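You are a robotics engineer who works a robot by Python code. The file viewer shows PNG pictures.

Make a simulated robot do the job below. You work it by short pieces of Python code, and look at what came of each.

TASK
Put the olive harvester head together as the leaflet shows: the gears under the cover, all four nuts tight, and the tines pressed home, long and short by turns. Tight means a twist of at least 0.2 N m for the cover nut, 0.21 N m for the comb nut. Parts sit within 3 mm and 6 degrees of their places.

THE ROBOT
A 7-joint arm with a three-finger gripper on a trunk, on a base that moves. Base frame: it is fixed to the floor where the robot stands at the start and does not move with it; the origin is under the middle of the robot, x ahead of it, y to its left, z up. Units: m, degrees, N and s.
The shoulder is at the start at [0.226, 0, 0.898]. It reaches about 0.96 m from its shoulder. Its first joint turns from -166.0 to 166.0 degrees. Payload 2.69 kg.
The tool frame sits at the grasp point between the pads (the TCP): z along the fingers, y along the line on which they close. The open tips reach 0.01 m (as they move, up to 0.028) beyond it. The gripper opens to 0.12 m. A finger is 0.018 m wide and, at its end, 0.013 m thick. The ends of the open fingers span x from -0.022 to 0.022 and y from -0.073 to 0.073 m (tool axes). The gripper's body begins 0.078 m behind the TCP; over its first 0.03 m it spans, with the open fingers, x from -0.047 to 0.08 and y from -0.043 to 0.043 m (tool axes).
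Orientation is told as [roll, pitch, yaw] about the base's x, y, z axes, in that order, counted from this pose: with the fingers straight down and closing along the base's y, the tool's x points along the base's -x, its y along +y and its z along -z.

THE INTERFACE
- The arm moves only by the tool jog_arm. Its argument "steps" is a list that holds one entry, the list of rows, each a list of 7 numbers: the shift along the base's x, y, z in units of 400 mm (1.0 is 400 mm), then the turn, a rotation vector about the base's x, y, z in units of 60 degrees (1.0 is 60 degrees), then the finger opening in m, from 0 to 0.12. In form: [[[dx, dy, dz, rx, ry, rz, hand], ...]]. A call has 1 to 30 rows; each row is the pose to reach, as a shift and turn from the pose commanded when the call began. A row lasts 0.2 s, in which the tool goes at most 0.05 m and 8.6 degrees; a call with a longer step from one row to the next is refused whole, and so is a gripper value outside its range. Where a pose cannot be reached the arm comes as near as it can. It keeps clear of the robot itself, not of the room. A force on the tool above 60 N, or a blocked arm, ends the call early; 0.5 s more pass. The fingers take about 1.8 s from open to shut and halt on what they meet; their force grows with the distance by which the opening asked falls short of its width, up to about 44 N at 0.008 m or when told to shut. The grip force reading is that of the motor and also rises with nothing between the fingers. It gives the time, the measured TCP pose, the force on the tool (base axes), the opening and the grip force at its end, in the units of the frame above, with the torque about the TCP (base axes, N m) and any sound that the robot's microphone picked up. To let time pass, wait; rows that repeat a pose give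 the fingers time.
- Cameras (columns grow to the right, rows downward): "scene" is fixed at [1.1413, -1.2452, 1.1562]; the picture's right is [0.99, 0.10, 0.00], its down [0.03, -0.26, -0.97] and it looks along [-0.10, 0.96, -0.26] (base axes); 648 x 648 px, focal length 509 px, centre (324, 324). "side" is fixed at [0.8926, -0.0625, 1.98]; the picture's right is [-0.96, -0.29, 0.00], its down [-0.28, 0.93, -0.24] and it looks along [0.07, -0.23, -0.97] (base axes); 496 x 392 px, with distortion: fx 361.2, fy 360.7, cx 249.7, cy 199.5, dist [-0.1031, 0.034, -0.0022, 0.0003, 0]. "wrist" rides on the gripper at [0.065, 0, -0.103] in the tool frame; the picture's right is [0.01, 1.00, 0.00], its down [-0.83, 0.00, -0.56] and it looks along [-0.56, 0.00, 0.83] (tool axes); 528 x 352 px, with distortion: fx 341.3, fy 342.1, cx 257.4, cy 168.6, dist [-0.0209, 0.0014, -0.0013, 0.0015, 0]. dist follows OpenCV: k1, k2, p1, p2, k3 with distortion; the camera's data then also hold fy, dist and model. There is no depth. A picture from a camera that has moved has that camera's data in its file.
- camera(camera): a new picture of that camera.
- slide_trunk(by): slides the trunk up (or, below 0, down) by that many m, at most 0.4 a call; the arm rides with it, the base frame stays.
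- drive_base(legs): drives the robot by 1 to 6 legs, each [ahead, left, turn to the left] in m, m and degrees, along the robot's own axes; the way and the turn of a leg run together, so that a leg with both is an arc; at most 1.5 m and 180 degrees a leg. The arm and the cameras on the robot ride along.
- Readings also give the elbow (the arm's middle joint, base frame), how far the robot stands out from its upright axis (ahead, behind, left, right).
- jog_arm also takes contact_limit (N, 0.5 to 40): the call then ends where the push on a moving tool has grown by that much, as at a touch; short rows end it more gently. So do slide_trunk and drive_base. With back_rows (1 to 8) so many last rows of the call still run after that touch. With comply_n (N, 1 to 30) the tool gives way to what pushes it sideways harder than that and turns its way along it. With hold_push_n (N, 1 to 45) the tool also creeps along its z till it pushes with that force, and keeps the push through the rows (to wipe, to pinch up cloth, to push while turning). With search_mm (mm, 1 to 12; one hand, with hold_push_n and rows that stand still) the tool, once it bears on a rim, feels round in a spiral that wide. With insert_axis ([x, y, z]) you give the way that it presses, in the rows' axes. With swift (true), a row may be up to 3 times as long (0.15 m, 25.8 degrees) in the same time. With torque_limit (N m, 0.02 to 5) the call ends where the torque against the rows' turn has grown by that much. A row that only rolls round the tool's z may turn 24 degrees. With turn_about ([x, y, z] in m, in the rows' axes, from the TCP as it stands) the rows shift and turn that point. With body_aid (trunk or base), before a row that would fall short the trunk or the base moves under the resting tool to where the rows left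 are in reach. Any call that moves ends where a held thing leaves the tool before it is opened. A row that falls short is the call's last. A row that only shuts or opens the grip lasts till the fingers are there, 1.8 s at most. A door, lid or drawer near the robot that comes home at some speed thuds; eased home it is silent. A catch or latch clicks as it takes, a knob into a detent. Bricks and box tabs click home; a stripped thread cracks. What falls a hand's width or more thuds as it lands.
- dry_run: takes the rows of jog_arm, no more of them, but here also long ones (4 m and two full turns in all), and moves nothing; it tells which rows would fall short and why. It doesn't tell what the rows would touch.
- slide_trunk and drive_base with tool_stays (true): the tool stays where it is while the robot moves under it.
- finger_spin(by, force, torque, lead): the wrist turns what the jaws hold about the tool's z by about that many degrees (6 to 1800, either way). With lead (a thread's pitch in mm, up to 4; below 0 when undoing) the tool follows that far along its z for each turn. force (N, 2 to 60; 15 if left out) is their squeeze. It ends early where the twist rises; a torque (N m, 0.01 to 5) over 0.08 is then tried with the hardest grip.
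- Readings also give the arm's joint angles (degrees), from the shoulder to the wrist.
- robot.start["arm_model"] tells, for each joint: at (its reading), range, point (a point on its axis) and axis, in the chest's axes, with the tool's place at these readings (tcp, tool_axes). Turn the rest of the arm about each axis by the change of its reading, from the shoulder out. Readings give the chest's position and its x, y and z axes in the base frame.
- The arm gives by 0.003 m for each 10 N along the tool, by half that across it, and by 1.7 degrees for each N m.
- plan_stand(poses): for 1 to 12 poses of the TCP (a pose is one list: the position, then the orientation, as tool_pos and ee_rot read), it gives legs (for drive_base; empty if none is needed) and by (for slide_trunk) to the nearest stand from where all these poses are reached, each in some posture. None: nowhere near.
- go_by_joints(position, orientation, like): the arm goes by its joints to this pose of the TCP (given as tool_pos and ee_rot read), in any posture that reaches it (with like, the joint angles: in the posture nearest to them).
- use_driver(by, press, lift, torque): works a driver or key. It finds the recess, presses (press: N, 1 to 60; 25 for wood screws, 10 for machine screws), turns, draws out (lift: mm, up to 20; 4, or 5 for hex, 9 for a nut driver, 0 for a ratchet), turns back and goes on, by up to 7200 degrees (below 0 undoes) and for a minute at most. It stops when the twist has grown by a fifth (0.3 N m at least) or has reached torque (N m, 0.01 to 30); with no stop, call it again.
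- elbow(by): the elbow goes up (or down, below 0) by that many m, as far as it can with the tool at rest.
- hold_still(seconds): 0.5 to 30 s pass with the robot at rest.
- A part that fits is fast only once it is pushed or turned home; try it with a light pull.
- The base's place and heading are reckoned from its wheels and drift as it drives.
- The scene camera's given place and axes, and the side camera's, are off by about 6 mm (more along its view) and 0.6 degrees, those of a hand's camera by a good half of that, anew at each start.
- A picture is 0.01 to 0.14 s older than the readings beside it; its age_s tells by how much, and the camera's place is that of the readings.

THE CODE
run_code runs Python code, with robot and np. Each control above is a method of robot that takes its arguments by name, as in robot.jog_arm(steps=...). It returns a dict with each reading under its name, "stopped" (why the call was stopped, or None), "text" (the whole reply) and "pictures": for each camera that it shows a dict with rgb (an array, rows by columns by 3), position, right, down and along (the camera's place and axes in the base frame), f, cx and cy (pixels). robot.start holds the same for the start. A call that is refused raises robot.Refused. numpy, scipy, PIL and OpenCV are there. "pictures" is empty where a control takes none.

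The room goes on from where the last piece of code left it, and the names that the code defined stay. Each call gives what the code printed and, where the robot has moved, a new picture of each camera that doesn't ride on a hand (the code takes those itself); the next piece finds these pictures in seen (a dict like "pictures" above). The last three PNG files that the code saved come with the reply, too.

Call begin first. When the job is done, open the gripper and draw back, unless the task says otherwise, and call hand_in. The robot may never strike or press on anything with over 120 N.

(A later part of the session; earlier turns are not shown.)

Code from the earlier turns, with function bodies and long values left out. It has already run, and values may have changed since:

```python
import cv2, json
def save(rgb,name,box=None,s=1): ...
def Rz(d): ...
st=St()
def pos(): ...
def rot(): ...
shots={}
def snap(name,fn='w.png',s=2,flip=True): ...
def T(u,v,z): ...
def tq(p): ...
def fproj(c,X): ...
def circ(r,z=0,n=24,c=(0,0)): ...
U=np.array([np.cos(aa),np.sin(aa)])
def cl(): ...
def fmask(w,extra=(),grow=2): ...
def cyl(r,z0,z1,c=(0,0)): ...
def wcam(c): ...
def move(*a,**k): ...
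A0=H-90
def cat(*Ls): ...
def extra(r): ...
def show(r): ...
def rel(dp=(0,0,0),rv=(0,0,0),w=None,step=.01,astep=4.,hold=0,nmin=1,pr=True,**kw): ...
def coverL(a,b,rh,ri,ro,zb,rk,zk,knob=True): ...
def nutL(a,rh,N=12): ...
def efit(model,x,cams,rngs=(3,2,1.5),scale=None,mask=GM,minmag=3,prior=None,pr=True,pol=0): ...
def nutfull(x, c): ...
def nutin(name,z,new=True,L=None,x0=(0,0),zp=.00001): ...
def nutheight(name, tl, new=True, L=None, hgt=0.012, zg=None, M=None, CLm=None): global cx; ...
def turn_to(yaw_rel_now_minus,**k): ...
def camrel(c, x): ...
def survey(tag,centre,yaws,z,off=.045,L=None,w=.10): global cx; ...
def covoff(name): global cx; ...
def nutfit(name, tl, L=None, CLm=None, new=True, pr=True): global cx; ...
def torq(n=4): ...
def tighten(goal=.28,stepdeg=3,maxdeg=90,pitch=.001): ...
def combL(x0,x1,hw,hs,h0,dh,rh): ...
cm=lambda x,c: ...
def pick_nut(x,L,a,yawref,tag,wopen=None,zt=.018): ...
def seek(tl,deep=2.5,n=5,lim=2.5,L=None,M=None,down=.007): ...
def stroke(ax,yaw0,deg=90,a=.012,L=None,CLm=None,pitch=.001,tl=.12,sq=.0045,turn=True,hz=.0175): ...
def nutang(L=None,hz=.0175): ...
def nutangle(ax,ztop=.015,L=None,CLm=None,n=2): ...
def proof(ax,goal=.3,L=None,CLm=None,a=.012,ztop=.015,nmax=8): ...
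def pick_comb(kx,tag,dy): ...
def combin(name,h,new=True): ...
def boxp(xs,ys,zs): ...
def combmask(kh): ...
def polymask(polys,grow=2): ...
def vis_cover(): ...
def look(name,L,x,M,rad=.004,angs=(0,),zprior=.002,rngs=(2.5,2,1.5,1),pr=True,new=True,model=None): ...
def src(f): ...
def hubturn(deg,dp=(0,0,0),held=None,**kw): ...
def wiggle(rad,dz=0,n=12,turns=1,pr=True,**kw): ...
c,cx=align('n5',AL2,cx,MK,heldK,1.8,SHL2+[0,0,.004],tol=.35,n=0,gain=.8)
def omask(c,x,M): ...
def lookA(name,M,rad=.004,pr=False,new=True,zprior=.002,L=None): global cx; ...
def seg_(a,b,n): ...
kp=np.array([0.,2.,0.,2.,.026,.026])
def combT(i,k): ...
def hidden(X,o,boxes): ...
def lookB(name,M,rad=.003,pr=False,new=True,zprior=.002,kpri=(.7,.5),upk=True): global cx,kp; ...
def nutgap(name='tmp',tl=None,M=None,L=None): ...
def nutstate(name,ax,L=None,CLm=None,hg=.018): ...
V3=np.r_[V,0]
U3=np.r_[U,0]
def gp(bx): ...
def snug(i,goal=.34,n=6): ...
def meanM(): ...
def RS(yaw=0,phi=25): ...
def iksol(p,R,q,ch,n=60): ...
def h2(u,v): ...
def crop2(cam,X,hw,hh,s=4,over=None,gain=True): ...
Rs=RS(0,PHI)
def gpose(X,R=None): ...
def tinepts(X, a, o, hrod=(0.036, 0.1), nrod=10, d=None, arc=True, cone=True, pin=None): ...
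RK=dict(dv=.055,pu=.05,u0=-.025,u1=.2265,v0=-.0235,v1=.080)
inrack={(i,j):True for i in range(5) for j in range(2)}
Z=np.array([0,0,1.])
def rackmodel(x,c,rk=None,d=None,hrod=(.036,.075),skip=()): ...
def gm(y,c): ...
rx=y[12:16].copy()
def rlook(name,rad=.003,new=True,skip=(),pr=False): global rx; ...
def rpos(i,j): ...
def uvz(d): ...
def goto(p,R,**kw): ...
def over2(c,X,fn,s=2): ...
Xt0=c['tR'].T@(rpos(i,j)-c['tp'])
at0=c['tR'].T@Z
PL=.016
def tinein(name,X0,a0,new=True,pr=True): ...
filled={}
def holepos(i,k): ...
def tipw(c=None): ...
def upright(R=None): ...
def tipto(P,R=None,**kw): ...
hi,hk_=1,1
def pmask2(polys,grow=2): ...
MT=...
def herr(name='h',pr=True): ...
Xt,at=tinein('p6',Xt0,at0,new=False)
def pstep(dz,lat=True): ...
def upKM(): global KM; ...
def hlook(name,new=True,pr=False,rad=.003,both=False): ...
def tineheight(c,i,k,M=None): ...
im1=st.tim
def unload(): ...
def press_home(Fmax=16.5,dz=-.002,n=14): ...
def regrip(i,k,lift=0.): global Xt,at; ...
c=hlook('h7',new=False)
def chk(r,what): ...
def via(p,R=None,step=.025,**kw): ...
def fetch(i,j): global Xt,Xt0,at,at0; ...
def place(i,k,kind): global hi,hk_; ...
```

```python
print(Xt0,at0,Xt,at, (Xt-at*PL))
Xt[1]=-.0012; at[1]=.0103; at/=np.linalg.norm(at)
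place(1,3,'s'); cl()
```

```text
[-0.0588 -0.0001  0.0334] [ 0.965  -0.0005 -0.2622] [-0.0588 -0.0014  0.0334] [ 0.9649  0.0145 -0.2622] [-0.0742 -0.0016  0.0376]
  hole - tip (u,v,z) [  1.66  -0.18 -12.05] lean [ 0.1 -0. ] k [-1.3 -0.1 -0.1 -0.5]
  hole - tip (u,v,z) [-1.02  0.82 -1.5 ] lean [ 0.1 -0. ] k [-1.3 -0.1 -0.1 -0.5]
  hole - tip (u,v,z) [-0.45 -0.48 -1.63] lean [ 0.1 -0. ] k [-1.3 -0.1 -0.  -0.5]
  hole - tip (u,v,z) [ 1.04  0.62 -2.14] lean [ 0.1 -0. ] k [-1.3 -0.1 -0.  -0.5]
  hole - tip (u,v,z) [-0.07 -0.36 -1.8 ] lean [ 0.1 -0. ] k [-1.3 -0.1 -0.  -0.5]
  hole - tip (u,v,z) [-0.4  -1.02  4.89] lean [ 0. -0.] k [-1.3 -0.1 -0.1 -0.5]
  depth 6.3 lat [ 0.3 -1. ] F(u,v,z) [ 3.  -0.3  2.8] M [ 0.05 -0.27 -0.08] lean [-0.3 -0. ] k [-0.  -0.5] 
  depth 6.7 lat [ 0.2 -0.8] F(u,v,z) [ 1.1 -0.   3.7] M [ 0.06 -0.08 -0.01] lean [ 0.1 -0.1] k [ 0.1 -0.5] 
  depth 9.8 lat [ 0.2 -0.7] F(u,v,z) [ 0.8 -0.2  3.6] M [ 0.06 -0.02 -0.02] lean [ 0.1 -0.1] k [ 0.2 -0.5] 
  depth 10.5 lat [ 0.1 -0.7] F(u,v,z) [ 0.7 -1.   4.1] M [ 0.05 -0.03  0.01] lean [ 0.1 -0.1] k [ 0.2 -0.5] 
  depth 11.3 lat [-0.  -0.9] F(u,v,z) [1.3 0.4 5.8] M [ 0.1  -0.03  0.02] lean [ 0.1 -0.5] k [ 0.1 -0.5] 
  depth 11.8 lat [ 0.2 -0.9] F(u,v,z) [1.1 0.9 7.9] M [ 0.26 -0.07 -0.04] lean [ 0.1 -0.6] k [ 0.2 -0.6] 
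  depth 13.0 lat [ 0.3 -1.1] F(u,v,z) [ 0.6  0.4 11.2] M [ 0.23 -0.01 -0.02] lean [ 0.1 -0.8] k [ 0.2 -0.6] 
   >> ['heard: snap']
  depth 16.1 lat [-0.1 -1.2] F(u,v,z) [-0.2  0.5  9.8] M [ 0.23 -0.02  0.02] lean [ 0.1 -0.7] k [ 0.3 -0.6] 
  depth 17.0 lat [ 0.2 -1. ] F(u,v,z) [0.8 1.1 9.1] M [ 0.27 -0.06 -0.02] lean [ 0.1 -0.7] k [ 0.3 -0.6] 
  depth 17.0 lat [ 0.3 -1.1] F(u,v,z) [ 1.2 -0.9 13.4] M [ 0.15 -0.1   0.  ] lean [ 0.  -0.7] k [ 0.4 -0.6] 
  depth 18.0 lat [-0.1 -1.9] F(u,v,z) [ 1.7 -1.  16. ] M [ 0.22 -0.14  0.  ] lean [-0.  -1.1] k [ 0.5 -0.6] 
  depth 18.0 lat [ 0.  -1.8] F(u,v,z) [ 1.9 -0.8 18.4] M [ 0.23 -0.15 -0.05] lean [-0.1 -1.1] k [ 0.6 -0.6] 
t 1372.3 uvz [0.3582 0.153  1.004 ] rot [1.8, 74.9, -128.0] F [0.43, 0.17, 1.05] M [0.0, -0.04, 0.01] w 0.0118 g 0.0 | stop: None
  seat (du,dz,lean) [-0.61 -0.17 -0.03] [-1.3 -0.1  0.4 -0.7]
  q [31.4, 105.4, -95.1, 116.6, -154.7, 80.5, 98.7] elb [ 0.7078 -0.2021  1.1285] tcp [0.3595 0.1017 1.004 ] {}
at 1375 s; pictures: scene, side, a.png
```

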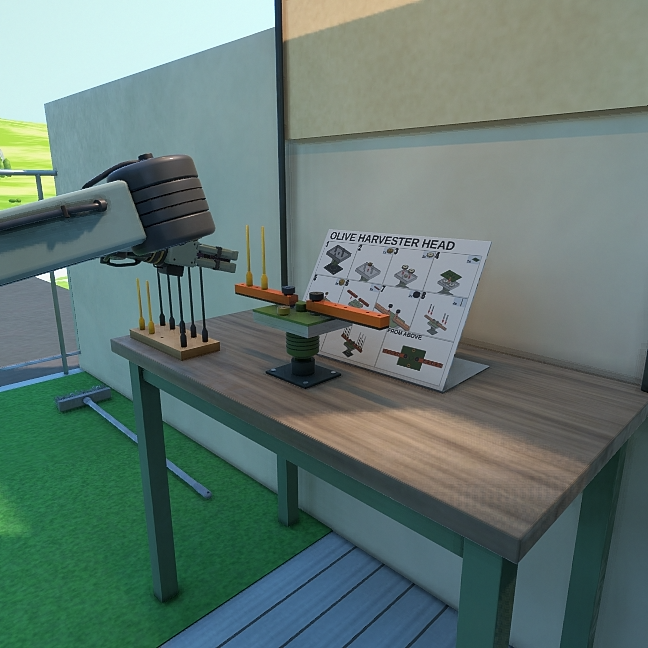

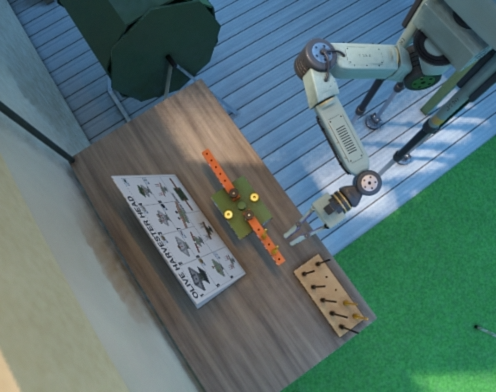

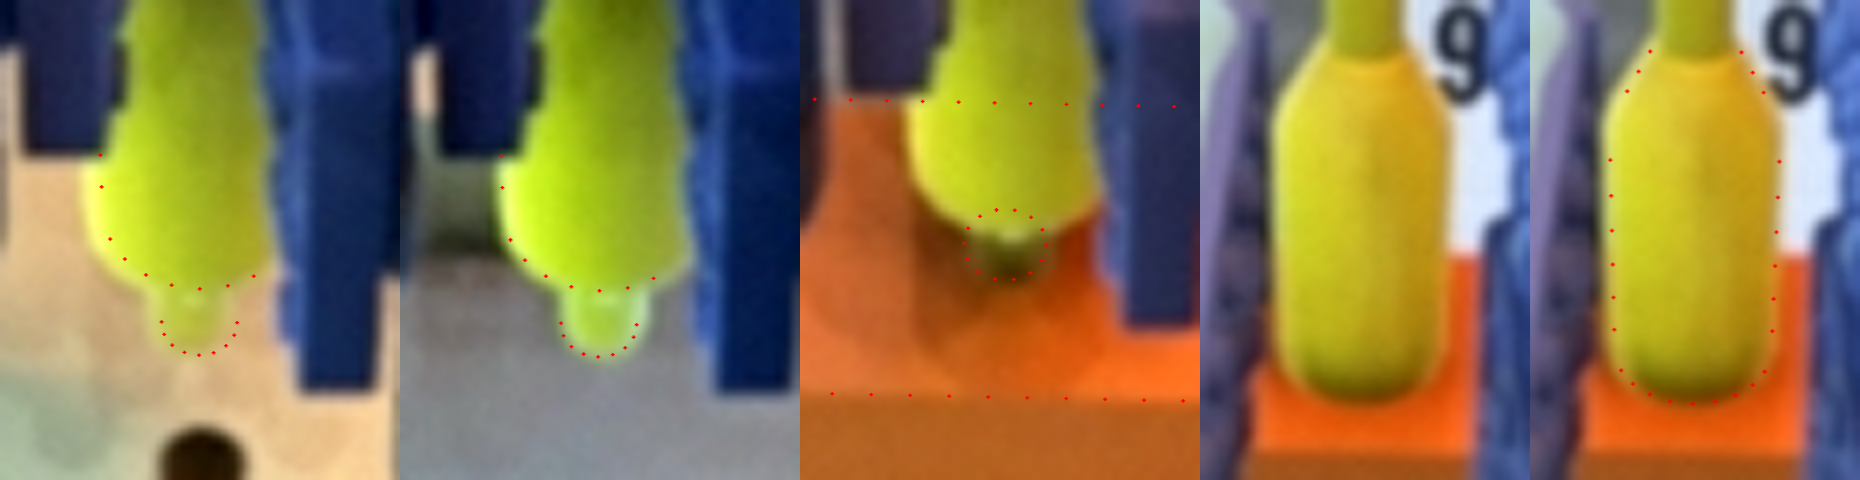

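```python
cxref=np.array([.9946,-.2959,.9126,-40.35]); kpref=np.array([-1.27,-.1,-.9,-.2,.026,.026])
def one(i,j,ci,k,kind):
    global cx,kp,at
    fetch(i,j); print('  raw',Xt[1].round(4),at[1].round(4))
    Xt[1]=-.0012; at[1]=.0103; at=at/np.linalg.norm(at)
    cx=cxref.copy(); kp=kpref.copy()
    place(ci,k,kind); cl()
one(1,0,0,1,'s')
```

```text
grip err [ 0.9 -0.2  1.3]
  grip err [-0.1  0.8  0.2]
t 1385.1 uvz [0.1017 0.0467 0.8689] rot [-0.1, 74.8, -130.7] F [0.35, -0.14, -0.15] M [-0.03, -0.03, -0.06] w 0.0055 g 42.4 | stop: None
t 1386.4 uvz [0.1012 0.0473 0.8752] rot [0.2, 74.7, -130.4] F [0.1, -0.7, -0.5] M [0.0, -0.05, 0.02] w 0.0055 g 42.3 | stop: None
  in hand dy,df,tilt [0.08 0.45 0.28] score 16.2 of 30
  in hand dy,df,tilt [-1.3   0.37  1.05] score 18.6 of 30
  rack [0.0514 0.0632 0.8029] -0.36
  raw -0.0017 0.0164
  hole - tip (u,v,z) [  0.2    0.11 -11.42] lean [0.  0.4] k [-1.1 -0.2 -0.9 -0.2]
  hole - tip (u,v,z) [-1.23 -0.81 -3.5 ] lean [0.  0.4] k [-1.2 -0.1 -0.9 -0.2]
  hole - tip (u,v,z) [-0.48 -0.2  -3.49] lean [0.  0.4] k [-1.2 -0.2 -0.9 -0.2]
  hole - tip (u,v,z) [-0.46 -0.25 -3.39] lean [0.  0.4] k [-1.2 -0.2 -0.9 -0.2]
  hole - tip (u,v,z) [ 0.22  0.48 -3.45] lean [0.  0.4] k [-1.2 -0.2 -0.9 -0.2]
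  hole - tip (u,v,z) [ 0.08 -0.62  3.36] lean [0.  0.3] k [-1.4 -0.2 -0.9 -0.2]
  depth 4.8 lat [-0.1 -0.8] F(u,v,z) [1.7 2.3 1.6] M [ 0.17 -0.13 -0.01] lean [-0.  -0.1] k [-1.5 -0.2] 
  depth 5.5 lat [-0.1 -0.8] F(u,v,z) [1.  0.7 1.8] M [ 0.09 -0.06 -0.03] lean [0.1 0.3] k [-1.6 -0.3] 
  depth 8.4 lat [-0.1 -0.8] F(u,v,z) [1.3 1.8 3.2] M [ 0.2  -0.12 -0.01] lean [0.1 0.1] k [-1.7 -0.3] 
  depth 9.9 lat [-0.1 -0.9] F(u,v,z) [1.2 1.  3.4] M [ 0.1  -0.11 -0.01] lean [0.2 0.2] k [-1.7 -0.3] 
  depth 10.4 lat [-0.2 -0.9] F(u,v,z) [1.6 0.  4.6] M [ 0.14 -0.09 -0.03] lean [0.1 0.2] k [-1.8 -0.3] 
  depth 11.0 lat [-0.2 -0.9] F(u,v,z) [1.1 0.6 6.4] M [ 0.2  -0.09 -0.05] lean [ 0.1 -0. ] k [-1.9 -0.3] 
  depth 11.7 lat [-0.2 -1. ] F(u,v,z) [1.4 1.1 8. ] M [ 0.26 -0.08 -0.01] lean [ 0.1 -0.3] k [-2.  -0.3] 
  depth 12.4 lat [-0.2 -1. ] F(u,v,z) [ 0.4  1.1 10.7] M [ 0.28 -0.02 -0.01] lean [ 0.1 -0.4] k [-2.1 -0.2] 
   >> ['heard: snap']
  depth 16.1 lat [-0.2 -0.9] F(u,v,z) [ 1.4 -0.9  9.2] M [ 0.06 -0.1   0.01] lean [ 0.1 -0. ] k [-2.  -0.2] 
  depth 16.5 lat [-0.2 -1. ] F(u,v,z) [ 1.5 -0.5 10.7] M [ 0.15 -0.08 -0.05] lean [ 0.1 -0.2] k [-2.  -0.2] 
  depth 16.5 lat [-0.2 -1. ] F(u,v,z) [ 1.6 -1.2 14.7] M [ 0.17 -0.11 -0.02] lean [ 0.  -0.2] k [-2.  -0.2] 
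  depth 16.6 lat [-0.3 -1. ] F(u,v,z) [ 2.2 -0.8 17.4] M [ 0.17 -0.13 -0.02] lean [-0.  -0.4] k [-1.9 -0.2] 
t 1421.9 uvz [0.6436 0.1519 1.0057] rot [1.3, 74.3, -128.7] F [0.12, -0.06, 0.14] M [0.02, 0.02, 0.0] w 0.0119 g 0.0 | stop: None
  seat (du,dz,lean) [0.64 0.13 0.17] [-1.7 -0.3 -0.9 -0.2]
  q [74.5, 98.5, -88.6, 123.7, -154.8, 49.7, 81.0] elb [ 0.8901 -0.3881  1.0853] tcp [0.6421 0.1011 1.0038] {'housing': (0.059, 'grip')}
at 1424 s; pictures: scene, side, a.png
```

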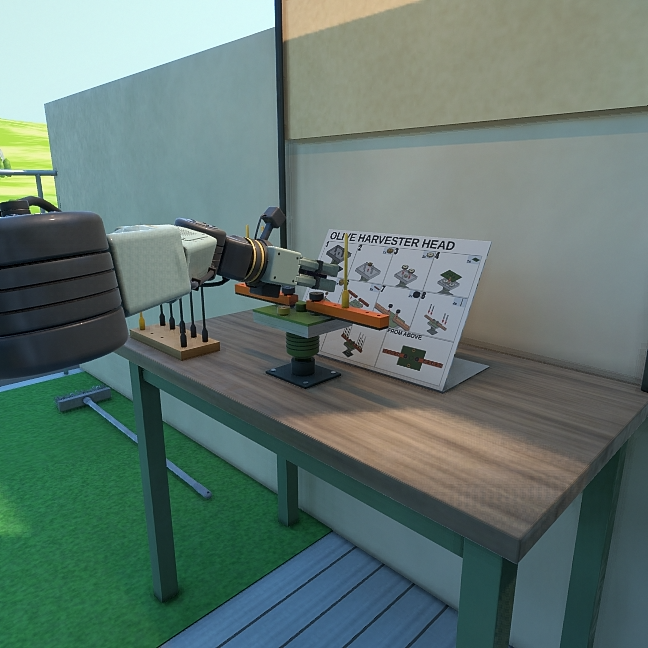

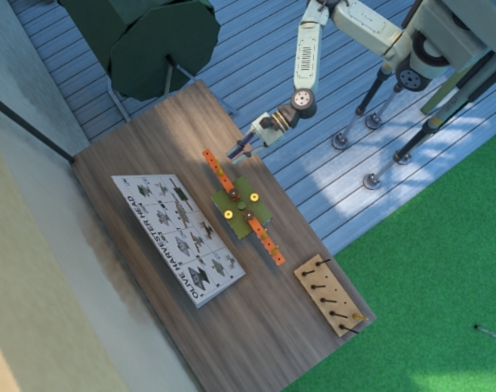

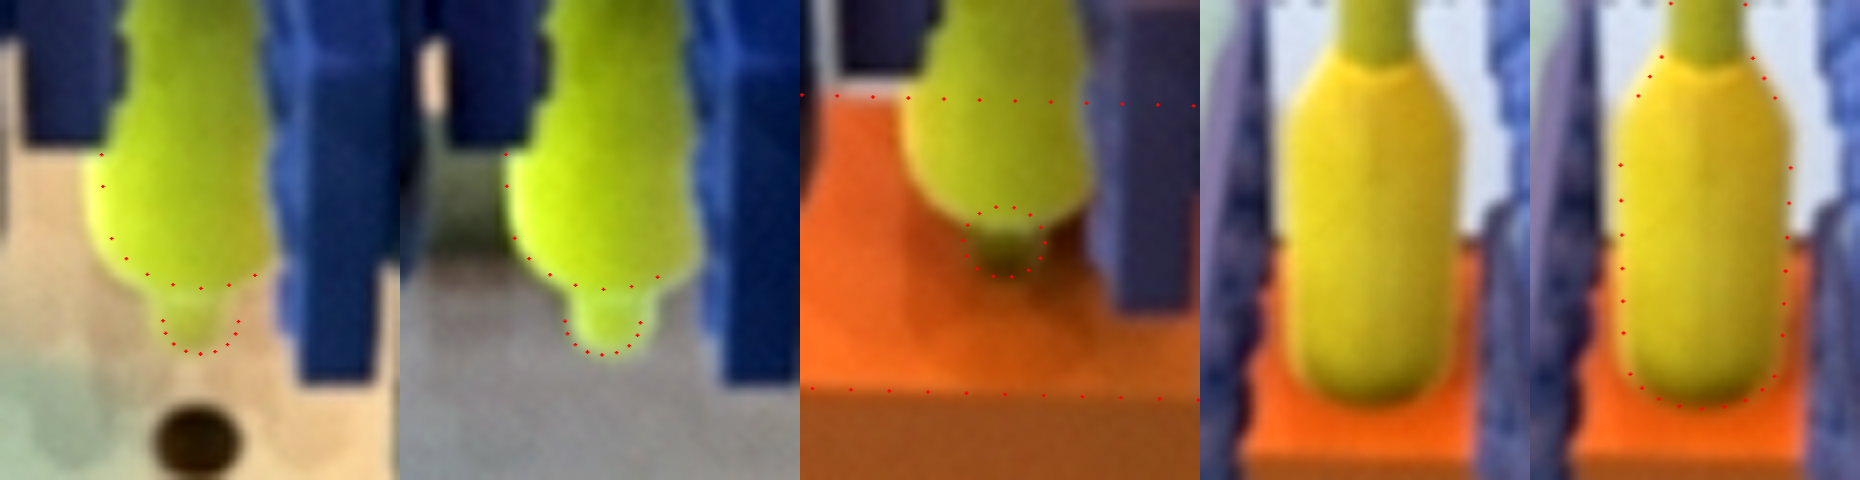

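```python
def herr(name='h',pr=True):
    c=hlook(name); e=holepos(hi,hk_)-tipw(c)+V3*.0006; a=c['tR']@at
    if pr: print('  hole - tip (u,v,z)',(uvz(e)*1000).round(2),'lean',(uvz(a)[:2]*57.3).round(1),'k',kp[:4].round(1))
    st.c=c; return e
one(0,0,0,3,'s')
```

```text
grip err [ 0.9 -0.7 -0.7]
  grip err [-0.   0.7  0.9]
t 1437.4 uvz [0.0521 0.0458 0.8686] rot [-0.6, 75.0, -130.7] F [0.12, -0.19, -0.05] M [0.0, -0.04, -0.04] w 0.0055 g 42.4 | stop: None
t 1438.5 uvz [0.0525 0.0462 0.8752] rot [-0.8, 74.9, -130.9] F [0.9, 0.0, -0.4] M [-0.01, 0.01, 0.01] w 0.0055 g 42.2 | stop: None
  in hand dy,df,tilt [-0.21  0.37  0.46] score 15.5 of 30
  in hand dy,df,tilt [-1.43  0.33  1.15] score 17.8 of 30
  rack [0.0515 0.0619 0.8034] -0.22
  raw -0.0016 0.0165
  hole - tip (u,v,z) [  0.8   -1.13 -12.38] lean [ 0.3 -0.2] k [-1.9 -0.1 -0.9 -0.2]
  hole - tip (u,v,z) [-0.24 -1.33 -3.14] lean [ 0.3 -0.2] k [-2.1 -0.1 -0.9 -0.2]
  hole - tip (u,v,z) [-0.6   0.35 -2.25] lean [ 0.3 -0.2] k [-2.  -0.  -0.9 -0.2]
  hole - tip (u,v,z) [-0.63  0.46 -3.6 ] lean [ 0.3 -0.2] k [-2.1 -0.  -0.9 -0.2]
  hole - tip (u,v,z) [ 0.24 -0.57 -2.81] lean [ 0.3 -0.2] k [-2.1 -0.  -0.9 -0.2]
  hole - tip (u,v,z) [-0.27  0.16  5.01] lean [ 0.2 -0.3] k [-2.1  0.  -0.9 -0.2]
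  depth 4.8 lat [-0.4  0.3] F(u,v,z) [0.5 0.5 2.2] M [ 0.08 -0.02 -0.01] lean [ 0.2 -0.3] k [-2.1  0. ] 
  depth 6.4 lat [-0.3  0. ] F(u,v,z) [-0.4 -0.6  4.5] M [0.04 0.02 0.  ] lean [ 0.3 -0.4] k [-2.1  0.1] 
  depth 9.3 lat [-0.2  0.2] F(u,v,z) [0.  0.6 3.6] M [ 0.08 -0.05 -0.04] lean [ 0.3 -0.4] k [-1.9  0.1] 
  depth 9.8 lat [-0.4  0.3] F(u,v,z) [0.8 0.3 4.8] M [ 0.17 -0.03  0.  ] lean [ 0.2 -0.5] k [-1.9  0.1] 
  depth 10.0 lat [-0.5  0.4] F(u,v,z) [-0.1  0.1  6.6] M [ 0.07  0.02 -0.01] lean [ 0.3 -0.4] k [-2.   0.2] 
  depth 11.0 lat [-0.4  0.2] F(u,v,z) [0.8 1.3 8.8] M [ 0.29 -0.05 -0.02] lean [ 0.2 -0.6] k [-2.1  0.2] 
  depth 11.8 lat [-0.2  0. ] F(u,v,z) [ 1.4 -0.9 10.8] M [ 0.12 -0.04 -0.02] lean [ 0.1 -0.5] k [-2.1  0.3] 
   >> ['heard: snap']
  depth 15.4 lat [-0.4  0.3] F(u,v,z) [0.3 0.4 9.1] M [ 0.21  0.   -0.04] lean [ 0.2 -0.5] k [-2.1  0.3] 
  depth 15.4 lat [-0.5  0.4] F(u,v,z) [ 1.7  0.3 11.4] M [ 0.21 -0.09 -0.06] lean [ 0.1 -0.6] k [-2.1  0.4] 
  depth 15.4 lat [-0.5  0.5] F(u,v,z) [ 0.7 -0.5 15.4] M [ 0.19 -0.05 -0.01] lean [ 0.1 -0.7] k [-2.1  0.4] 
  depth 15.4 lat [-0.6  0.4] F(u,v,z) [ 1.  -0.5 18.8] M [ 0.27 -0.04 -0.02] lean [ 0.1 -0.8] k [-2.1  0.4] 
t 1474.8 uvz [0.696  0.1482 1.0058] rot [1.7, 75.1, -128.4] F [-0.35, 0.19, -0.37] M [0.02, -0.04, 0.0] w 0.012 g 0.0 | stop: None
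  seat (du,dz,lean) [-0.21 -0.17  1.02] [-1.7  0.4 -0.9 -0.2]
  q [80.5, 99.5, -89.8, 121.3, -154.4, 40.9, 79.4] elb [ 0.9006 -0.423   1.0907] tcp [0.695  0.1001 1.0027] {}
at 1477 s; pictures: scene, side, a.png
```

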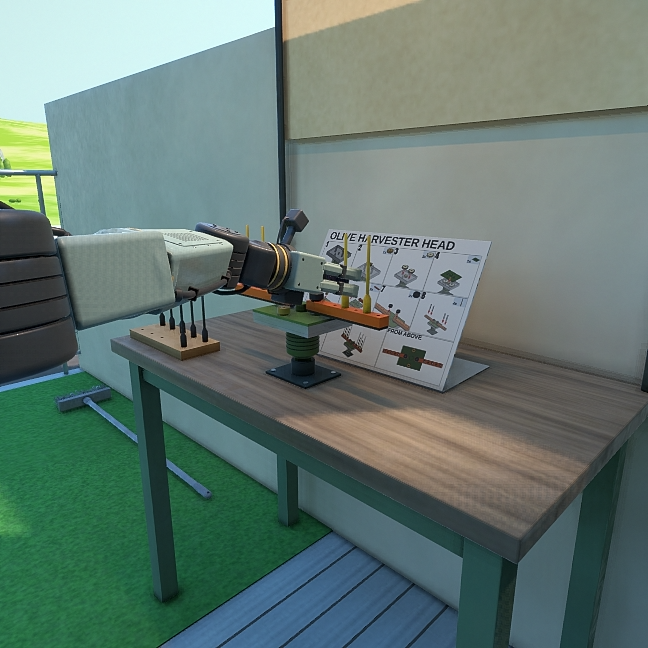

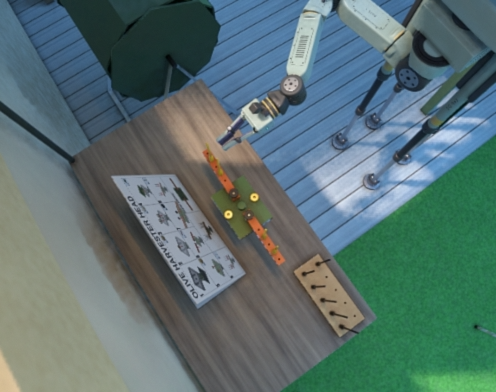

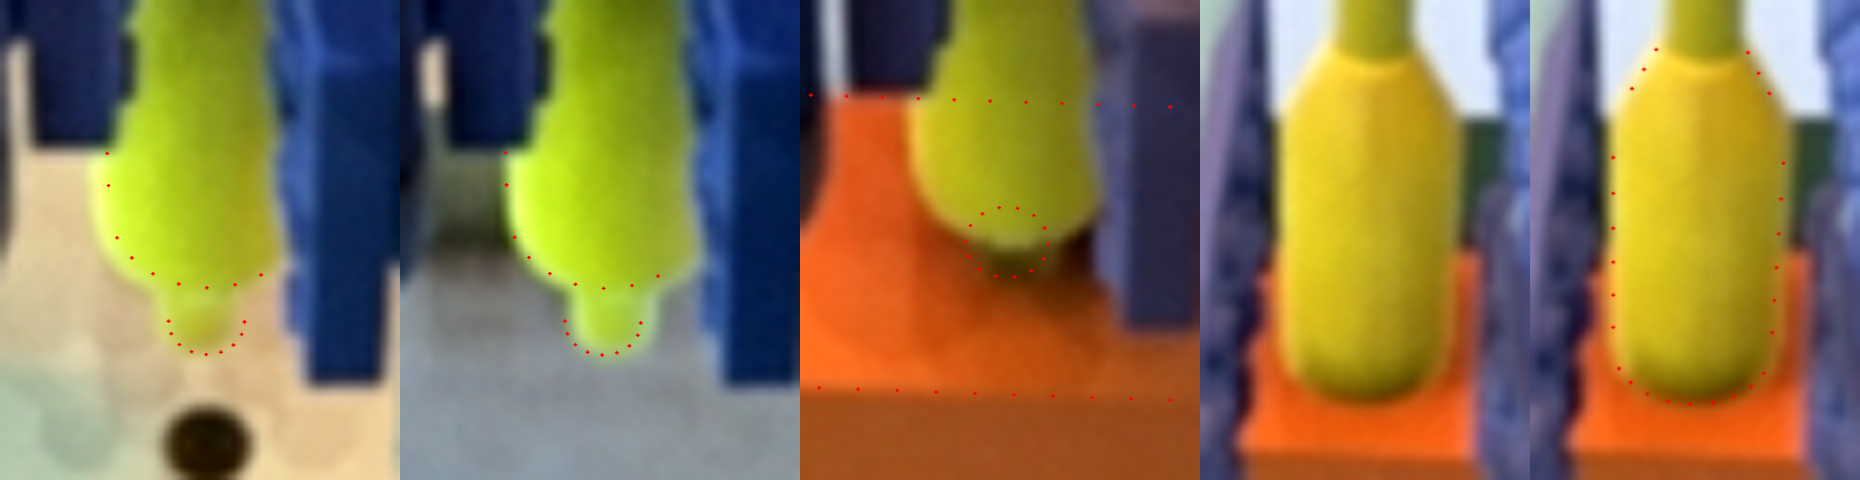

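```python
kpref[0]=-1.5; kpref[2]=-.6
one(4,0,1,0,'l')
```

```text
grip err [ 0.2 -0.2 -2.5]
  grip err [ 0.1 -0.4 -0.3]
t 1489.6 uvz [0.2509 0.0469 0.8683] rot [0.0, 75.3, -130.2] F [0.06, -0.16, 0.17] M [0.0, -0.01, -0.02] w 0.0055 g 43.0 | stop: None
t 1491.1 uvz [0.252  0.0463 0.8759] rot [-0.1, 75.5, -130.2] F [0.4, 1.3, 0.1] M [0.03, -0.1, 0.0] w 0.0055 g 42.0 | stop: None
  in hand dy,df,tilt [-0.91  0.6   0.79] score 18.6 of 30
  in hand dy,df,tilt [-0.16  0.49  0.37] score 19.2 of 30
  rack [0.0505 0.0626 0.8019] -0.23
  raw -0.0003 0.0051
  hole - tip (u,v,z) [  1.63   0.43 -11.65] lean [-0.1  0.1] k [-1.5 -0.1 -0.3 -0.2]
  hole - tip (u,v,z) [-1.37 -0.31 -4.19] lean [-0.1  0.1] k [-1.5 -0.1 -0.3 -0.3]
  hole - tip (u,v,z) [ 0.43 -0.4  -5.43] lean [-0.1  0.1] k [-1.5 -0.1 -0.3 -0.3]
  hole - tip (u,v,z) [-1.36 -0.33 -5.06] lean [-0.1  0.1] k [-1.5 -0.1 -0.2 -0.3]
  hole - tip (u,v,z) [ 0.44 -0.33 -4.87] lean [-0.1  0.1] k [-1.5 -0.1 -0.2 -0.3]
  hole - tip (u,v,z) [0.51 0.11 5.08] lean [-0.1  0.1] k [-1.5 -0.1 -0.4 -0.3]
  depth 5.4 lat [0.5 0.2] F(u,v,z) [-0.3 -0.3  3.7] M [0.07 0.02 0.01] lean [-0.1 -0. ] k [-0.3 -0.4] 
  depth 7.7 lat [0.4 0.3] F(u,v,z) [0.6 0.2 2.8] M [ 0.06  0.   -0.03] lean [-0.1 -0. ] k [-0.2 -0.4] 
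  depth 9.0 lat [0.4 0.3] F(u,v,z) [ 1.1 -0.3  4.2] M [ 0.05 -0.08 -0.02] lean [-0.2 -0. ] k [-0.1 -0.3] 
  depth 9.5 lat [0.5 0.3] F(u,v,z) [ 0.7 -0.5  5.2] M [ 0.01 -0.12  0.  ] lean [-0.2 -0.3] k [-0.1 -0.3] 
  depth 10.3 lat [0.4 0.3] F(u,v,z) [ 1.4 -0.4  8.2] M [ 0.07 -0.1  -0.01] lean [-0.2 -0.5] k [-0.2 -0.3] 
  depth 10.9 lat [0.4 0.3] F(u,v,z) [ 0.4  0.8 10.1] M [ 0.22 -0.05 -0.02] lean [-0.1 -0.8] k [-0.1 -0.3] 
  depth 11.4 lat [0.4 0.3] F(u,v,z) [ 0.  -0.4 11.2] M [ 0.19  0.01 -0.02] lean [-0.1 -0.7] k [-0.1 -0.3] 
   >> ['heard: snap']
  depth 14.6 lat [0.3 0.2] F(u,v,z) [-0.1  0.5  8.7] M [0.12 0.02 0.03] lean [-0.1 -0.5] k [-0.2 -0.3] 
  depth 15.2 lat [0.3 0.1] F(u,v,z) [ 0.3  0.7 12.5] M [ 0.23 -0.01  0.04] lean [-0.1 -0.9] k [-0.2 -0.2] 
  depth 15.2 lat [0.3 0.2] F(u,v,z) [ 0.  -0.2 14.9] M [ 0.23 -0.01 -0.02] lean [-0.1 -0.9] k [-0.2 -0.2] 
  depth 15.4 lat [0.3 0.1] F(u,v,z) [ 1.1 -0.9 18.6] M [ 0.19 -0.04 -0.02] lean [-0.2 -1.1] k [-0.2 -0.1] 
t 1521.8 uvz [0.4365 0.1544 1.0057] rot [2.2, 75.3, -128.1] F [-0.32, 0.27, 0.79] M [0.01, 0.03, -0.01] w 0.0117 g 0.6 | stop: None
  seat (du,dz,lean) [0.08 0.53 0.09] [-1.5 -0.1 -0.2 -0.3]
  q [44.1, 103.3, -92.1, 122.0, -156.8, 75.3, 94.9] elb [ 0.775  -0.2419  1.1156] tcp [0.4369 0.1026 1.0059] {'housing': (0.056, 'grip')}
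at 1524 s; pictures: scene, side, a.png
```

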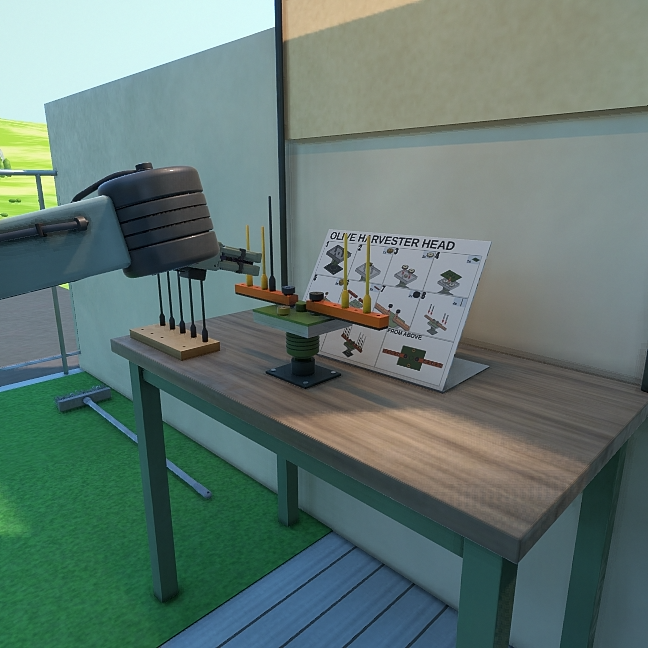

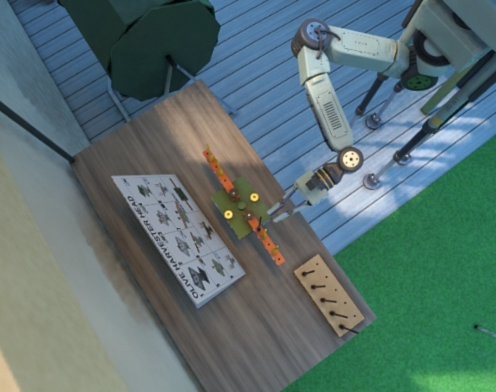

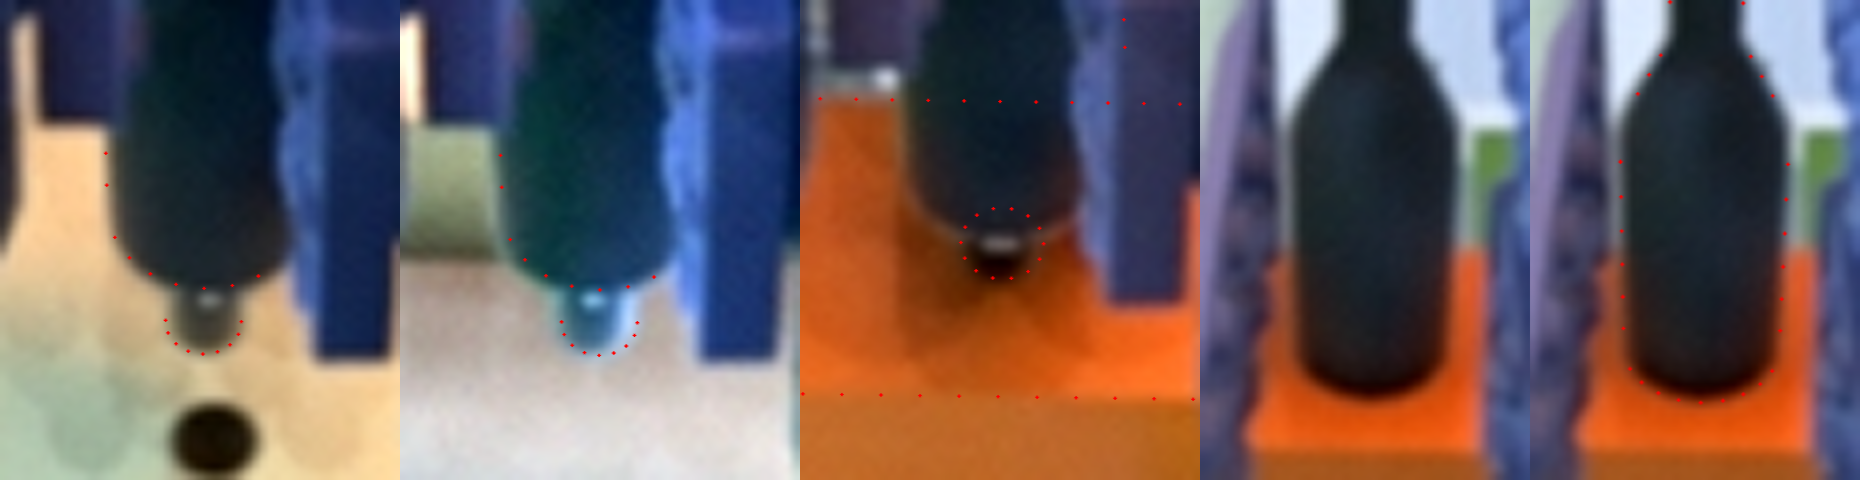

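```python
_rackmodel0=rackmodel
def rackmodel(x,c,rk=None,d=None,hrod=(.036,.075),skip=()):
    Q=Rz(x[3]); parts=[_rackmodel0(x,c,rk,d,hrod,skip)]
    for (i,j),v in inrack.items():
        if not v:
            C=circ(.003,0,12,(i*RK['pu'],j*RK['dv'])); parts.append((x[:3]+C[0]@Q.T,C[1]@Q.T))
    return cat(*parts)
one(4,1,1,2,'l')
```

```text
grip err [-0.4  0.6  1. ]
t 1533.8 uvz [0.2516 0.1009 0.8679] rot [0.1, 75.3, -130.2] F [-0.11, 0.13, 0.15] M [-0.02, 0.01, 0.0] w 0.0056 g 42.3 | stop: None
t 1535.1 uvz [0.2508 0.1008 0.8762] rot [0.0, 75.1, -130.1] F [-0.8, -0.7, -0.5] M [-0.03, 0.06, 0.04] w 0.0056 g 42.0 | stop: None
  in hand dy,df,tilt [-0.34 -0.19  0.84] score 17.8 of 30
  in hand dy,df,tilt [-0.43 -0.2   0.9 ] score 18.3 of 30
  rack [0.0512 0.0614 0.8024] -0.2
  raw -0.0011 0.0125
  hole - tip (u,v,z) [ -1.58   0.16 -10.58] lean [-0.   0.2] k [-1.5 -0.1 -0.5 -0.2]
  hole - tip (u,v,z) [ 0.91  0.62 -3.02] lean [-0.   0.2] k [-1.5 -0.1 -0.3 -0.2]
  hole - tip (u,v,z) [-0.78  0.31 -3.02] lean [-0.   0.2] k [-1.5 -0.1 -0.3 -0.2]
  hole - tip (u,v,z) [ 0.82  0.2  -3.  ] lean [-0.   0.2] k [-1.5 -0.1 -0.3 -0.2]
  hole - tip (u,v,z) [-0.71  0.27 -4.04] lean [-0.   0.2] k [-1.5 -0.1 -0.3 -0.2]
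  hole - tip (u,v,z) [0.14 0.38 4.57] lean [0.  0.3] k [-1.5 -0.1 -0.4 -0.2]
  depth 4.6 lat [0.2 0.3] F(u,v,z) [-0.3 -0.3  2. ] M [0.05 0.   0.02] lean [-0.   0.1] k [-0.4 -0.2] 
  depth 6.1 lat [0.4 0.2] F(u,v,z) [-0.3  0.5  5. ] M [ 0.15  0.07 -0.01] lean [-0.1 -0.1] k [-0.3 -0.3] 
  depth 8.7 lat [0.2 0.5] F(u,v,z) [-1.  -0.5  3.3] M [0.01 0.06 0.04] lean [0.1 0.1] k [-0.  -0.3] 
  depth 9.4 lat [0.2 0.4] F(u,v,z) [-1.7  0.9  4.8] M [0.19 0.15 0.05] lean [ 0.2 -0.1] k [ 0.  -0.2] 
  depth 10.1 lat [0.2 0.4] F(u,v,z) [-1.2  0.2  6.6] M [0.1  0.07 0.04] lean [ 0.1 -0.1] k [ 0.1 -0.3] 
  depth 10.8 lat [0.2 0.3] F(u,v,z) [-0.4 -0.8  9.3] M [0.06 0.01 0.01] lean [-0.  -0.1] k [ 0.1 -0.2] 
  depth 11.8 lat [0.4 0.3] F(u,v,z) [ 0.2 -2.  12.1] M [ 0.09 -0.   -0.01] lean [-0.1 -0.3] k [-0.1 -0.2] 
   >> ['heard: snap']
  depth 15.3 lat [0.3 0.3] F(u,v,z) [-0.3  2.   8.8] M [ 0.25  0.01 -0.01] lean [-0.  -0.6] k [-0.  -0.3] 
  depth 15.4 lat [0.4 0.3] F(u,v,z) [ 0.6 -0.9 11.6] M [ 0.1  -0.03 -0.03] lean [-0.1 -0.3] k [ 0.1 -0.3] 
  depth 15.7 lat [0.5 0.1] F(u,v,z) [-0.1 -1.1 16.3] M [ 0.19 -0.04 -0.03] lean [-0.1 -0.7] k [-0.1 -0.3] 
  depth 15.8 lat [0.5 0.1] F(u,v,z) [ 0.4 -0.7 19.1] M [ 0.21 -0.03 -0.01] lean [-0.1 -0.9] k [-0.1 -0.3] 
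t 1567.3 uvz [0.3855 0.155  1.0051] rot [2.1, 74.8, -128.2] F [-0.04, 0.18, 0.14] M [0.02, 0.0, -0.02] w 0.012 g 0.0 | stop: None
  seat (du,dz,lean) [-0.02  0.29 -0.04] [-1.5 -0.1 -0.1 -0.3]
  q [35.2, 107.0, -94.8, 117.9, -153.7, 78.1, 98.7] elb [ 0.728  -0.2154  1.1362] tcp [0.3846 0.1052 1.0063] {}
at 1570 s; pictures: scene, side, a.png
```

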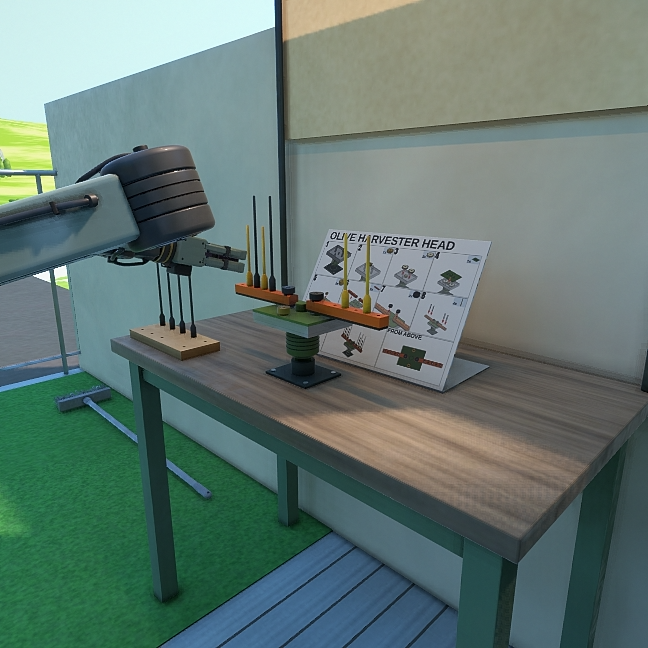

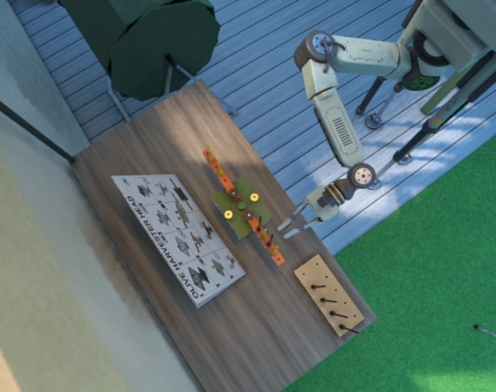

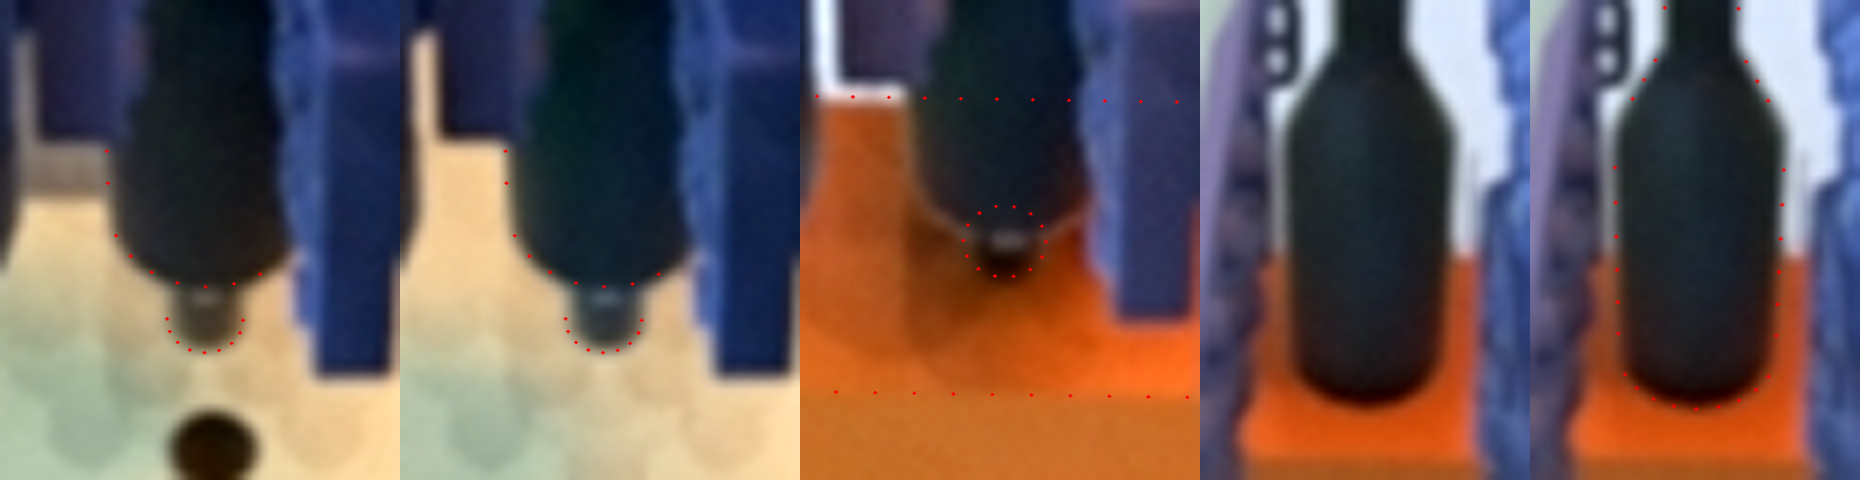

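```python
one(3,1,1,4,'l')
```

```text
grip err [ 1.2 -0.7  1.5]
  grip err [ 0.  -1.5  0.7]
  grip err [-0.   0.6  0.7]
t 1580.3 uvz [0.2016 0.0997 0.8681] rot [-0.3, 74.9, -130.6] F [0.19, 0.04, 0.19] M [-0.01, -0.03, 0.0] w 0.0054 g 42.2 | stop: None
t 1581.5 uvz [0.2008 0.1013 0.8753] rot [-0.4, 75.0, -130.6] F [0.7, 0.4, 0.0] M [0.0, -0.06, 0.0] w 0.0054 g 42.4 | stop: None
  in hand dy,df,tilt [-0.68  0.48  0.76] score 19.0 of 30
  in hand dy,df,tilt [-0.83  0.46  0.85] score 19.2 of 30
  rack [0.0508 0.0612 0.8026] -0.27
  raw -0.0011 0.013
  hole - tip (u,v,z) [  1.42   1.29 -12.2 ] lean [-0.1  0.1] k [-1.5 -0.1 -0.4 -0.2]
  hole - tip (u,v,z) [ 1.38 -0.62 -2.93] lean [-0.   0.1] k [-1.5 -0.1 -0.5 -0.2]
  hole - tip (u,v,z) [ 0.77  0.09 -2.75] lean [-0.   0.1] k [-1.5 -0.1 -0.5 -0.2]
  hole - tip (u,v,z) [-1.04  0.15 -2.95] lean [-0.   0.1] k [-1.5 -0.1 -0.4 -0.2]
  hole - tip (u,v,z) [ 0.12 -0.72 -2.71] lean [-0.1  0.1] k [-1.5 -0.1 -0.5 -0.2]
  hole - tip (u,v,z) [0.25 0.56 2.84] lean [-0.1  0.2] k [-1.5 -0.1 -0.5 -0.2]
  depth 3.5 lat [0.3 0.4] F(u,v,z) [0.6 0.2 1.4] M [0.   0.01 0.  ] lean [-0.1 -0. ] k [-0.5 -0.2] 
  depth 4.3 lat [0.4 0.3] F(u,v,z) [-0.6  0.1  1.8] M [0.04 0.06 0.02] lean [0.1 0.1] k [-0.6 -0.2] 
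  depth 5.9 lat [ 0.2 -0.2] F(u,v,z) [-1.3 -0.9  3.7] M [0.   0.11 0.02] lean [ 0.1 -0.1] k [-0.7 -0.2] 
  depth 8.9 lat [0.2 0.5] F(u,v,z) [-0.   0.2  3.9] M [0.05 0.   0.  ] lean [-0.  -0.1] k [-0.6 -0.2] 
  depth 10.6 lat [ 6.5 -0.5] F(u,v,z) [-0.5  0.2  5.4] M [0.1  0.03 0.03] lean [-0.  -0.2] k [-0.4 -0.2] 
  depth 12.1 lat [ 6.7 -0.9] F(u,v,z) [-1.1  0.4  7.1] M [0.17 0.05 0.05] lean [ 0.1 -0.4] k [-0.5 -0.2] 
  depth 12.6 lat [ 6.7 -0.7] F(u,v,z) [-0.5  0.8  8.6] M [0.14 0.11 0.01] lean [ 0.1 -0.6] k [-0.4 -0.2] 
  depth 13.3 lat [ 6.6 -1.1] F(u,v,z) [ 0.9 -0.3 10.6] M [ 0.15 -0.04 -0.01] lean [-0.1 -0.6] k [-0.5 -0.2] 
   >> ['heard: snap']
  depth 16.2 lat [ 6.8 -1.1] F(u,v,z) [0.9 0.1 9.6] M [0.21 0.   0.01] lean [-0.1 -0.5] k [-0.5 -0.2] 
  depth 16.9 lat [ 8.3 -1.3] F(u,v,z) [ 0.8  0.3 10.3] M [ 0.13 -0.1  -0.04] lean [-0.1 -0.5] k [-0.4 -0.2] 
  depth 17.4 lat [ 8.5 -1.4] F(u,v,z) [ 0.3 -0.8 12.2] M [ 0.09 -0.06  0.01] lean [-0.1 -0.6] k [-0.4 -0.2] 
  depth 18.1 lat [10.2 -1.5] F(u,v,z) [ 0.2 -0.8 15.1] M [ 0.16 -0.01 -0.03] lean [-0.  -0.8] k [-0.3 -0.2] 
  depth 18.4 lat [10.1 -1.8] F(u,v,z) [-0.  -1.1 18.2] M [ 0.19 -0.05 -0.01] lean [-0. -1.] k [-0.4 -0.2] 
t 1615.6 uvz [0.3319 0.1553 1.0045] rot [3.0, 74.6, -127.4] F [0.08, -0.54, 0.23] M [0.0, -0.01, -0.01] w 0.012 g 0.0 | stop: None
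  seat (du,dz,lean) [-0.71  0.54  0.03] [-1.5 -0.1 -0.4 -0.2]
  q [26.6, 106.5, -95.5, 113.2, -152.7, 81.8, 98.8] elb [ 0.6809 -0.193   1.1295] tcp [0.3314 0.1055 1.0072] {'tines': (0.033, 'grip')}
at 1618 s; pictures: scene, side, a.png
```

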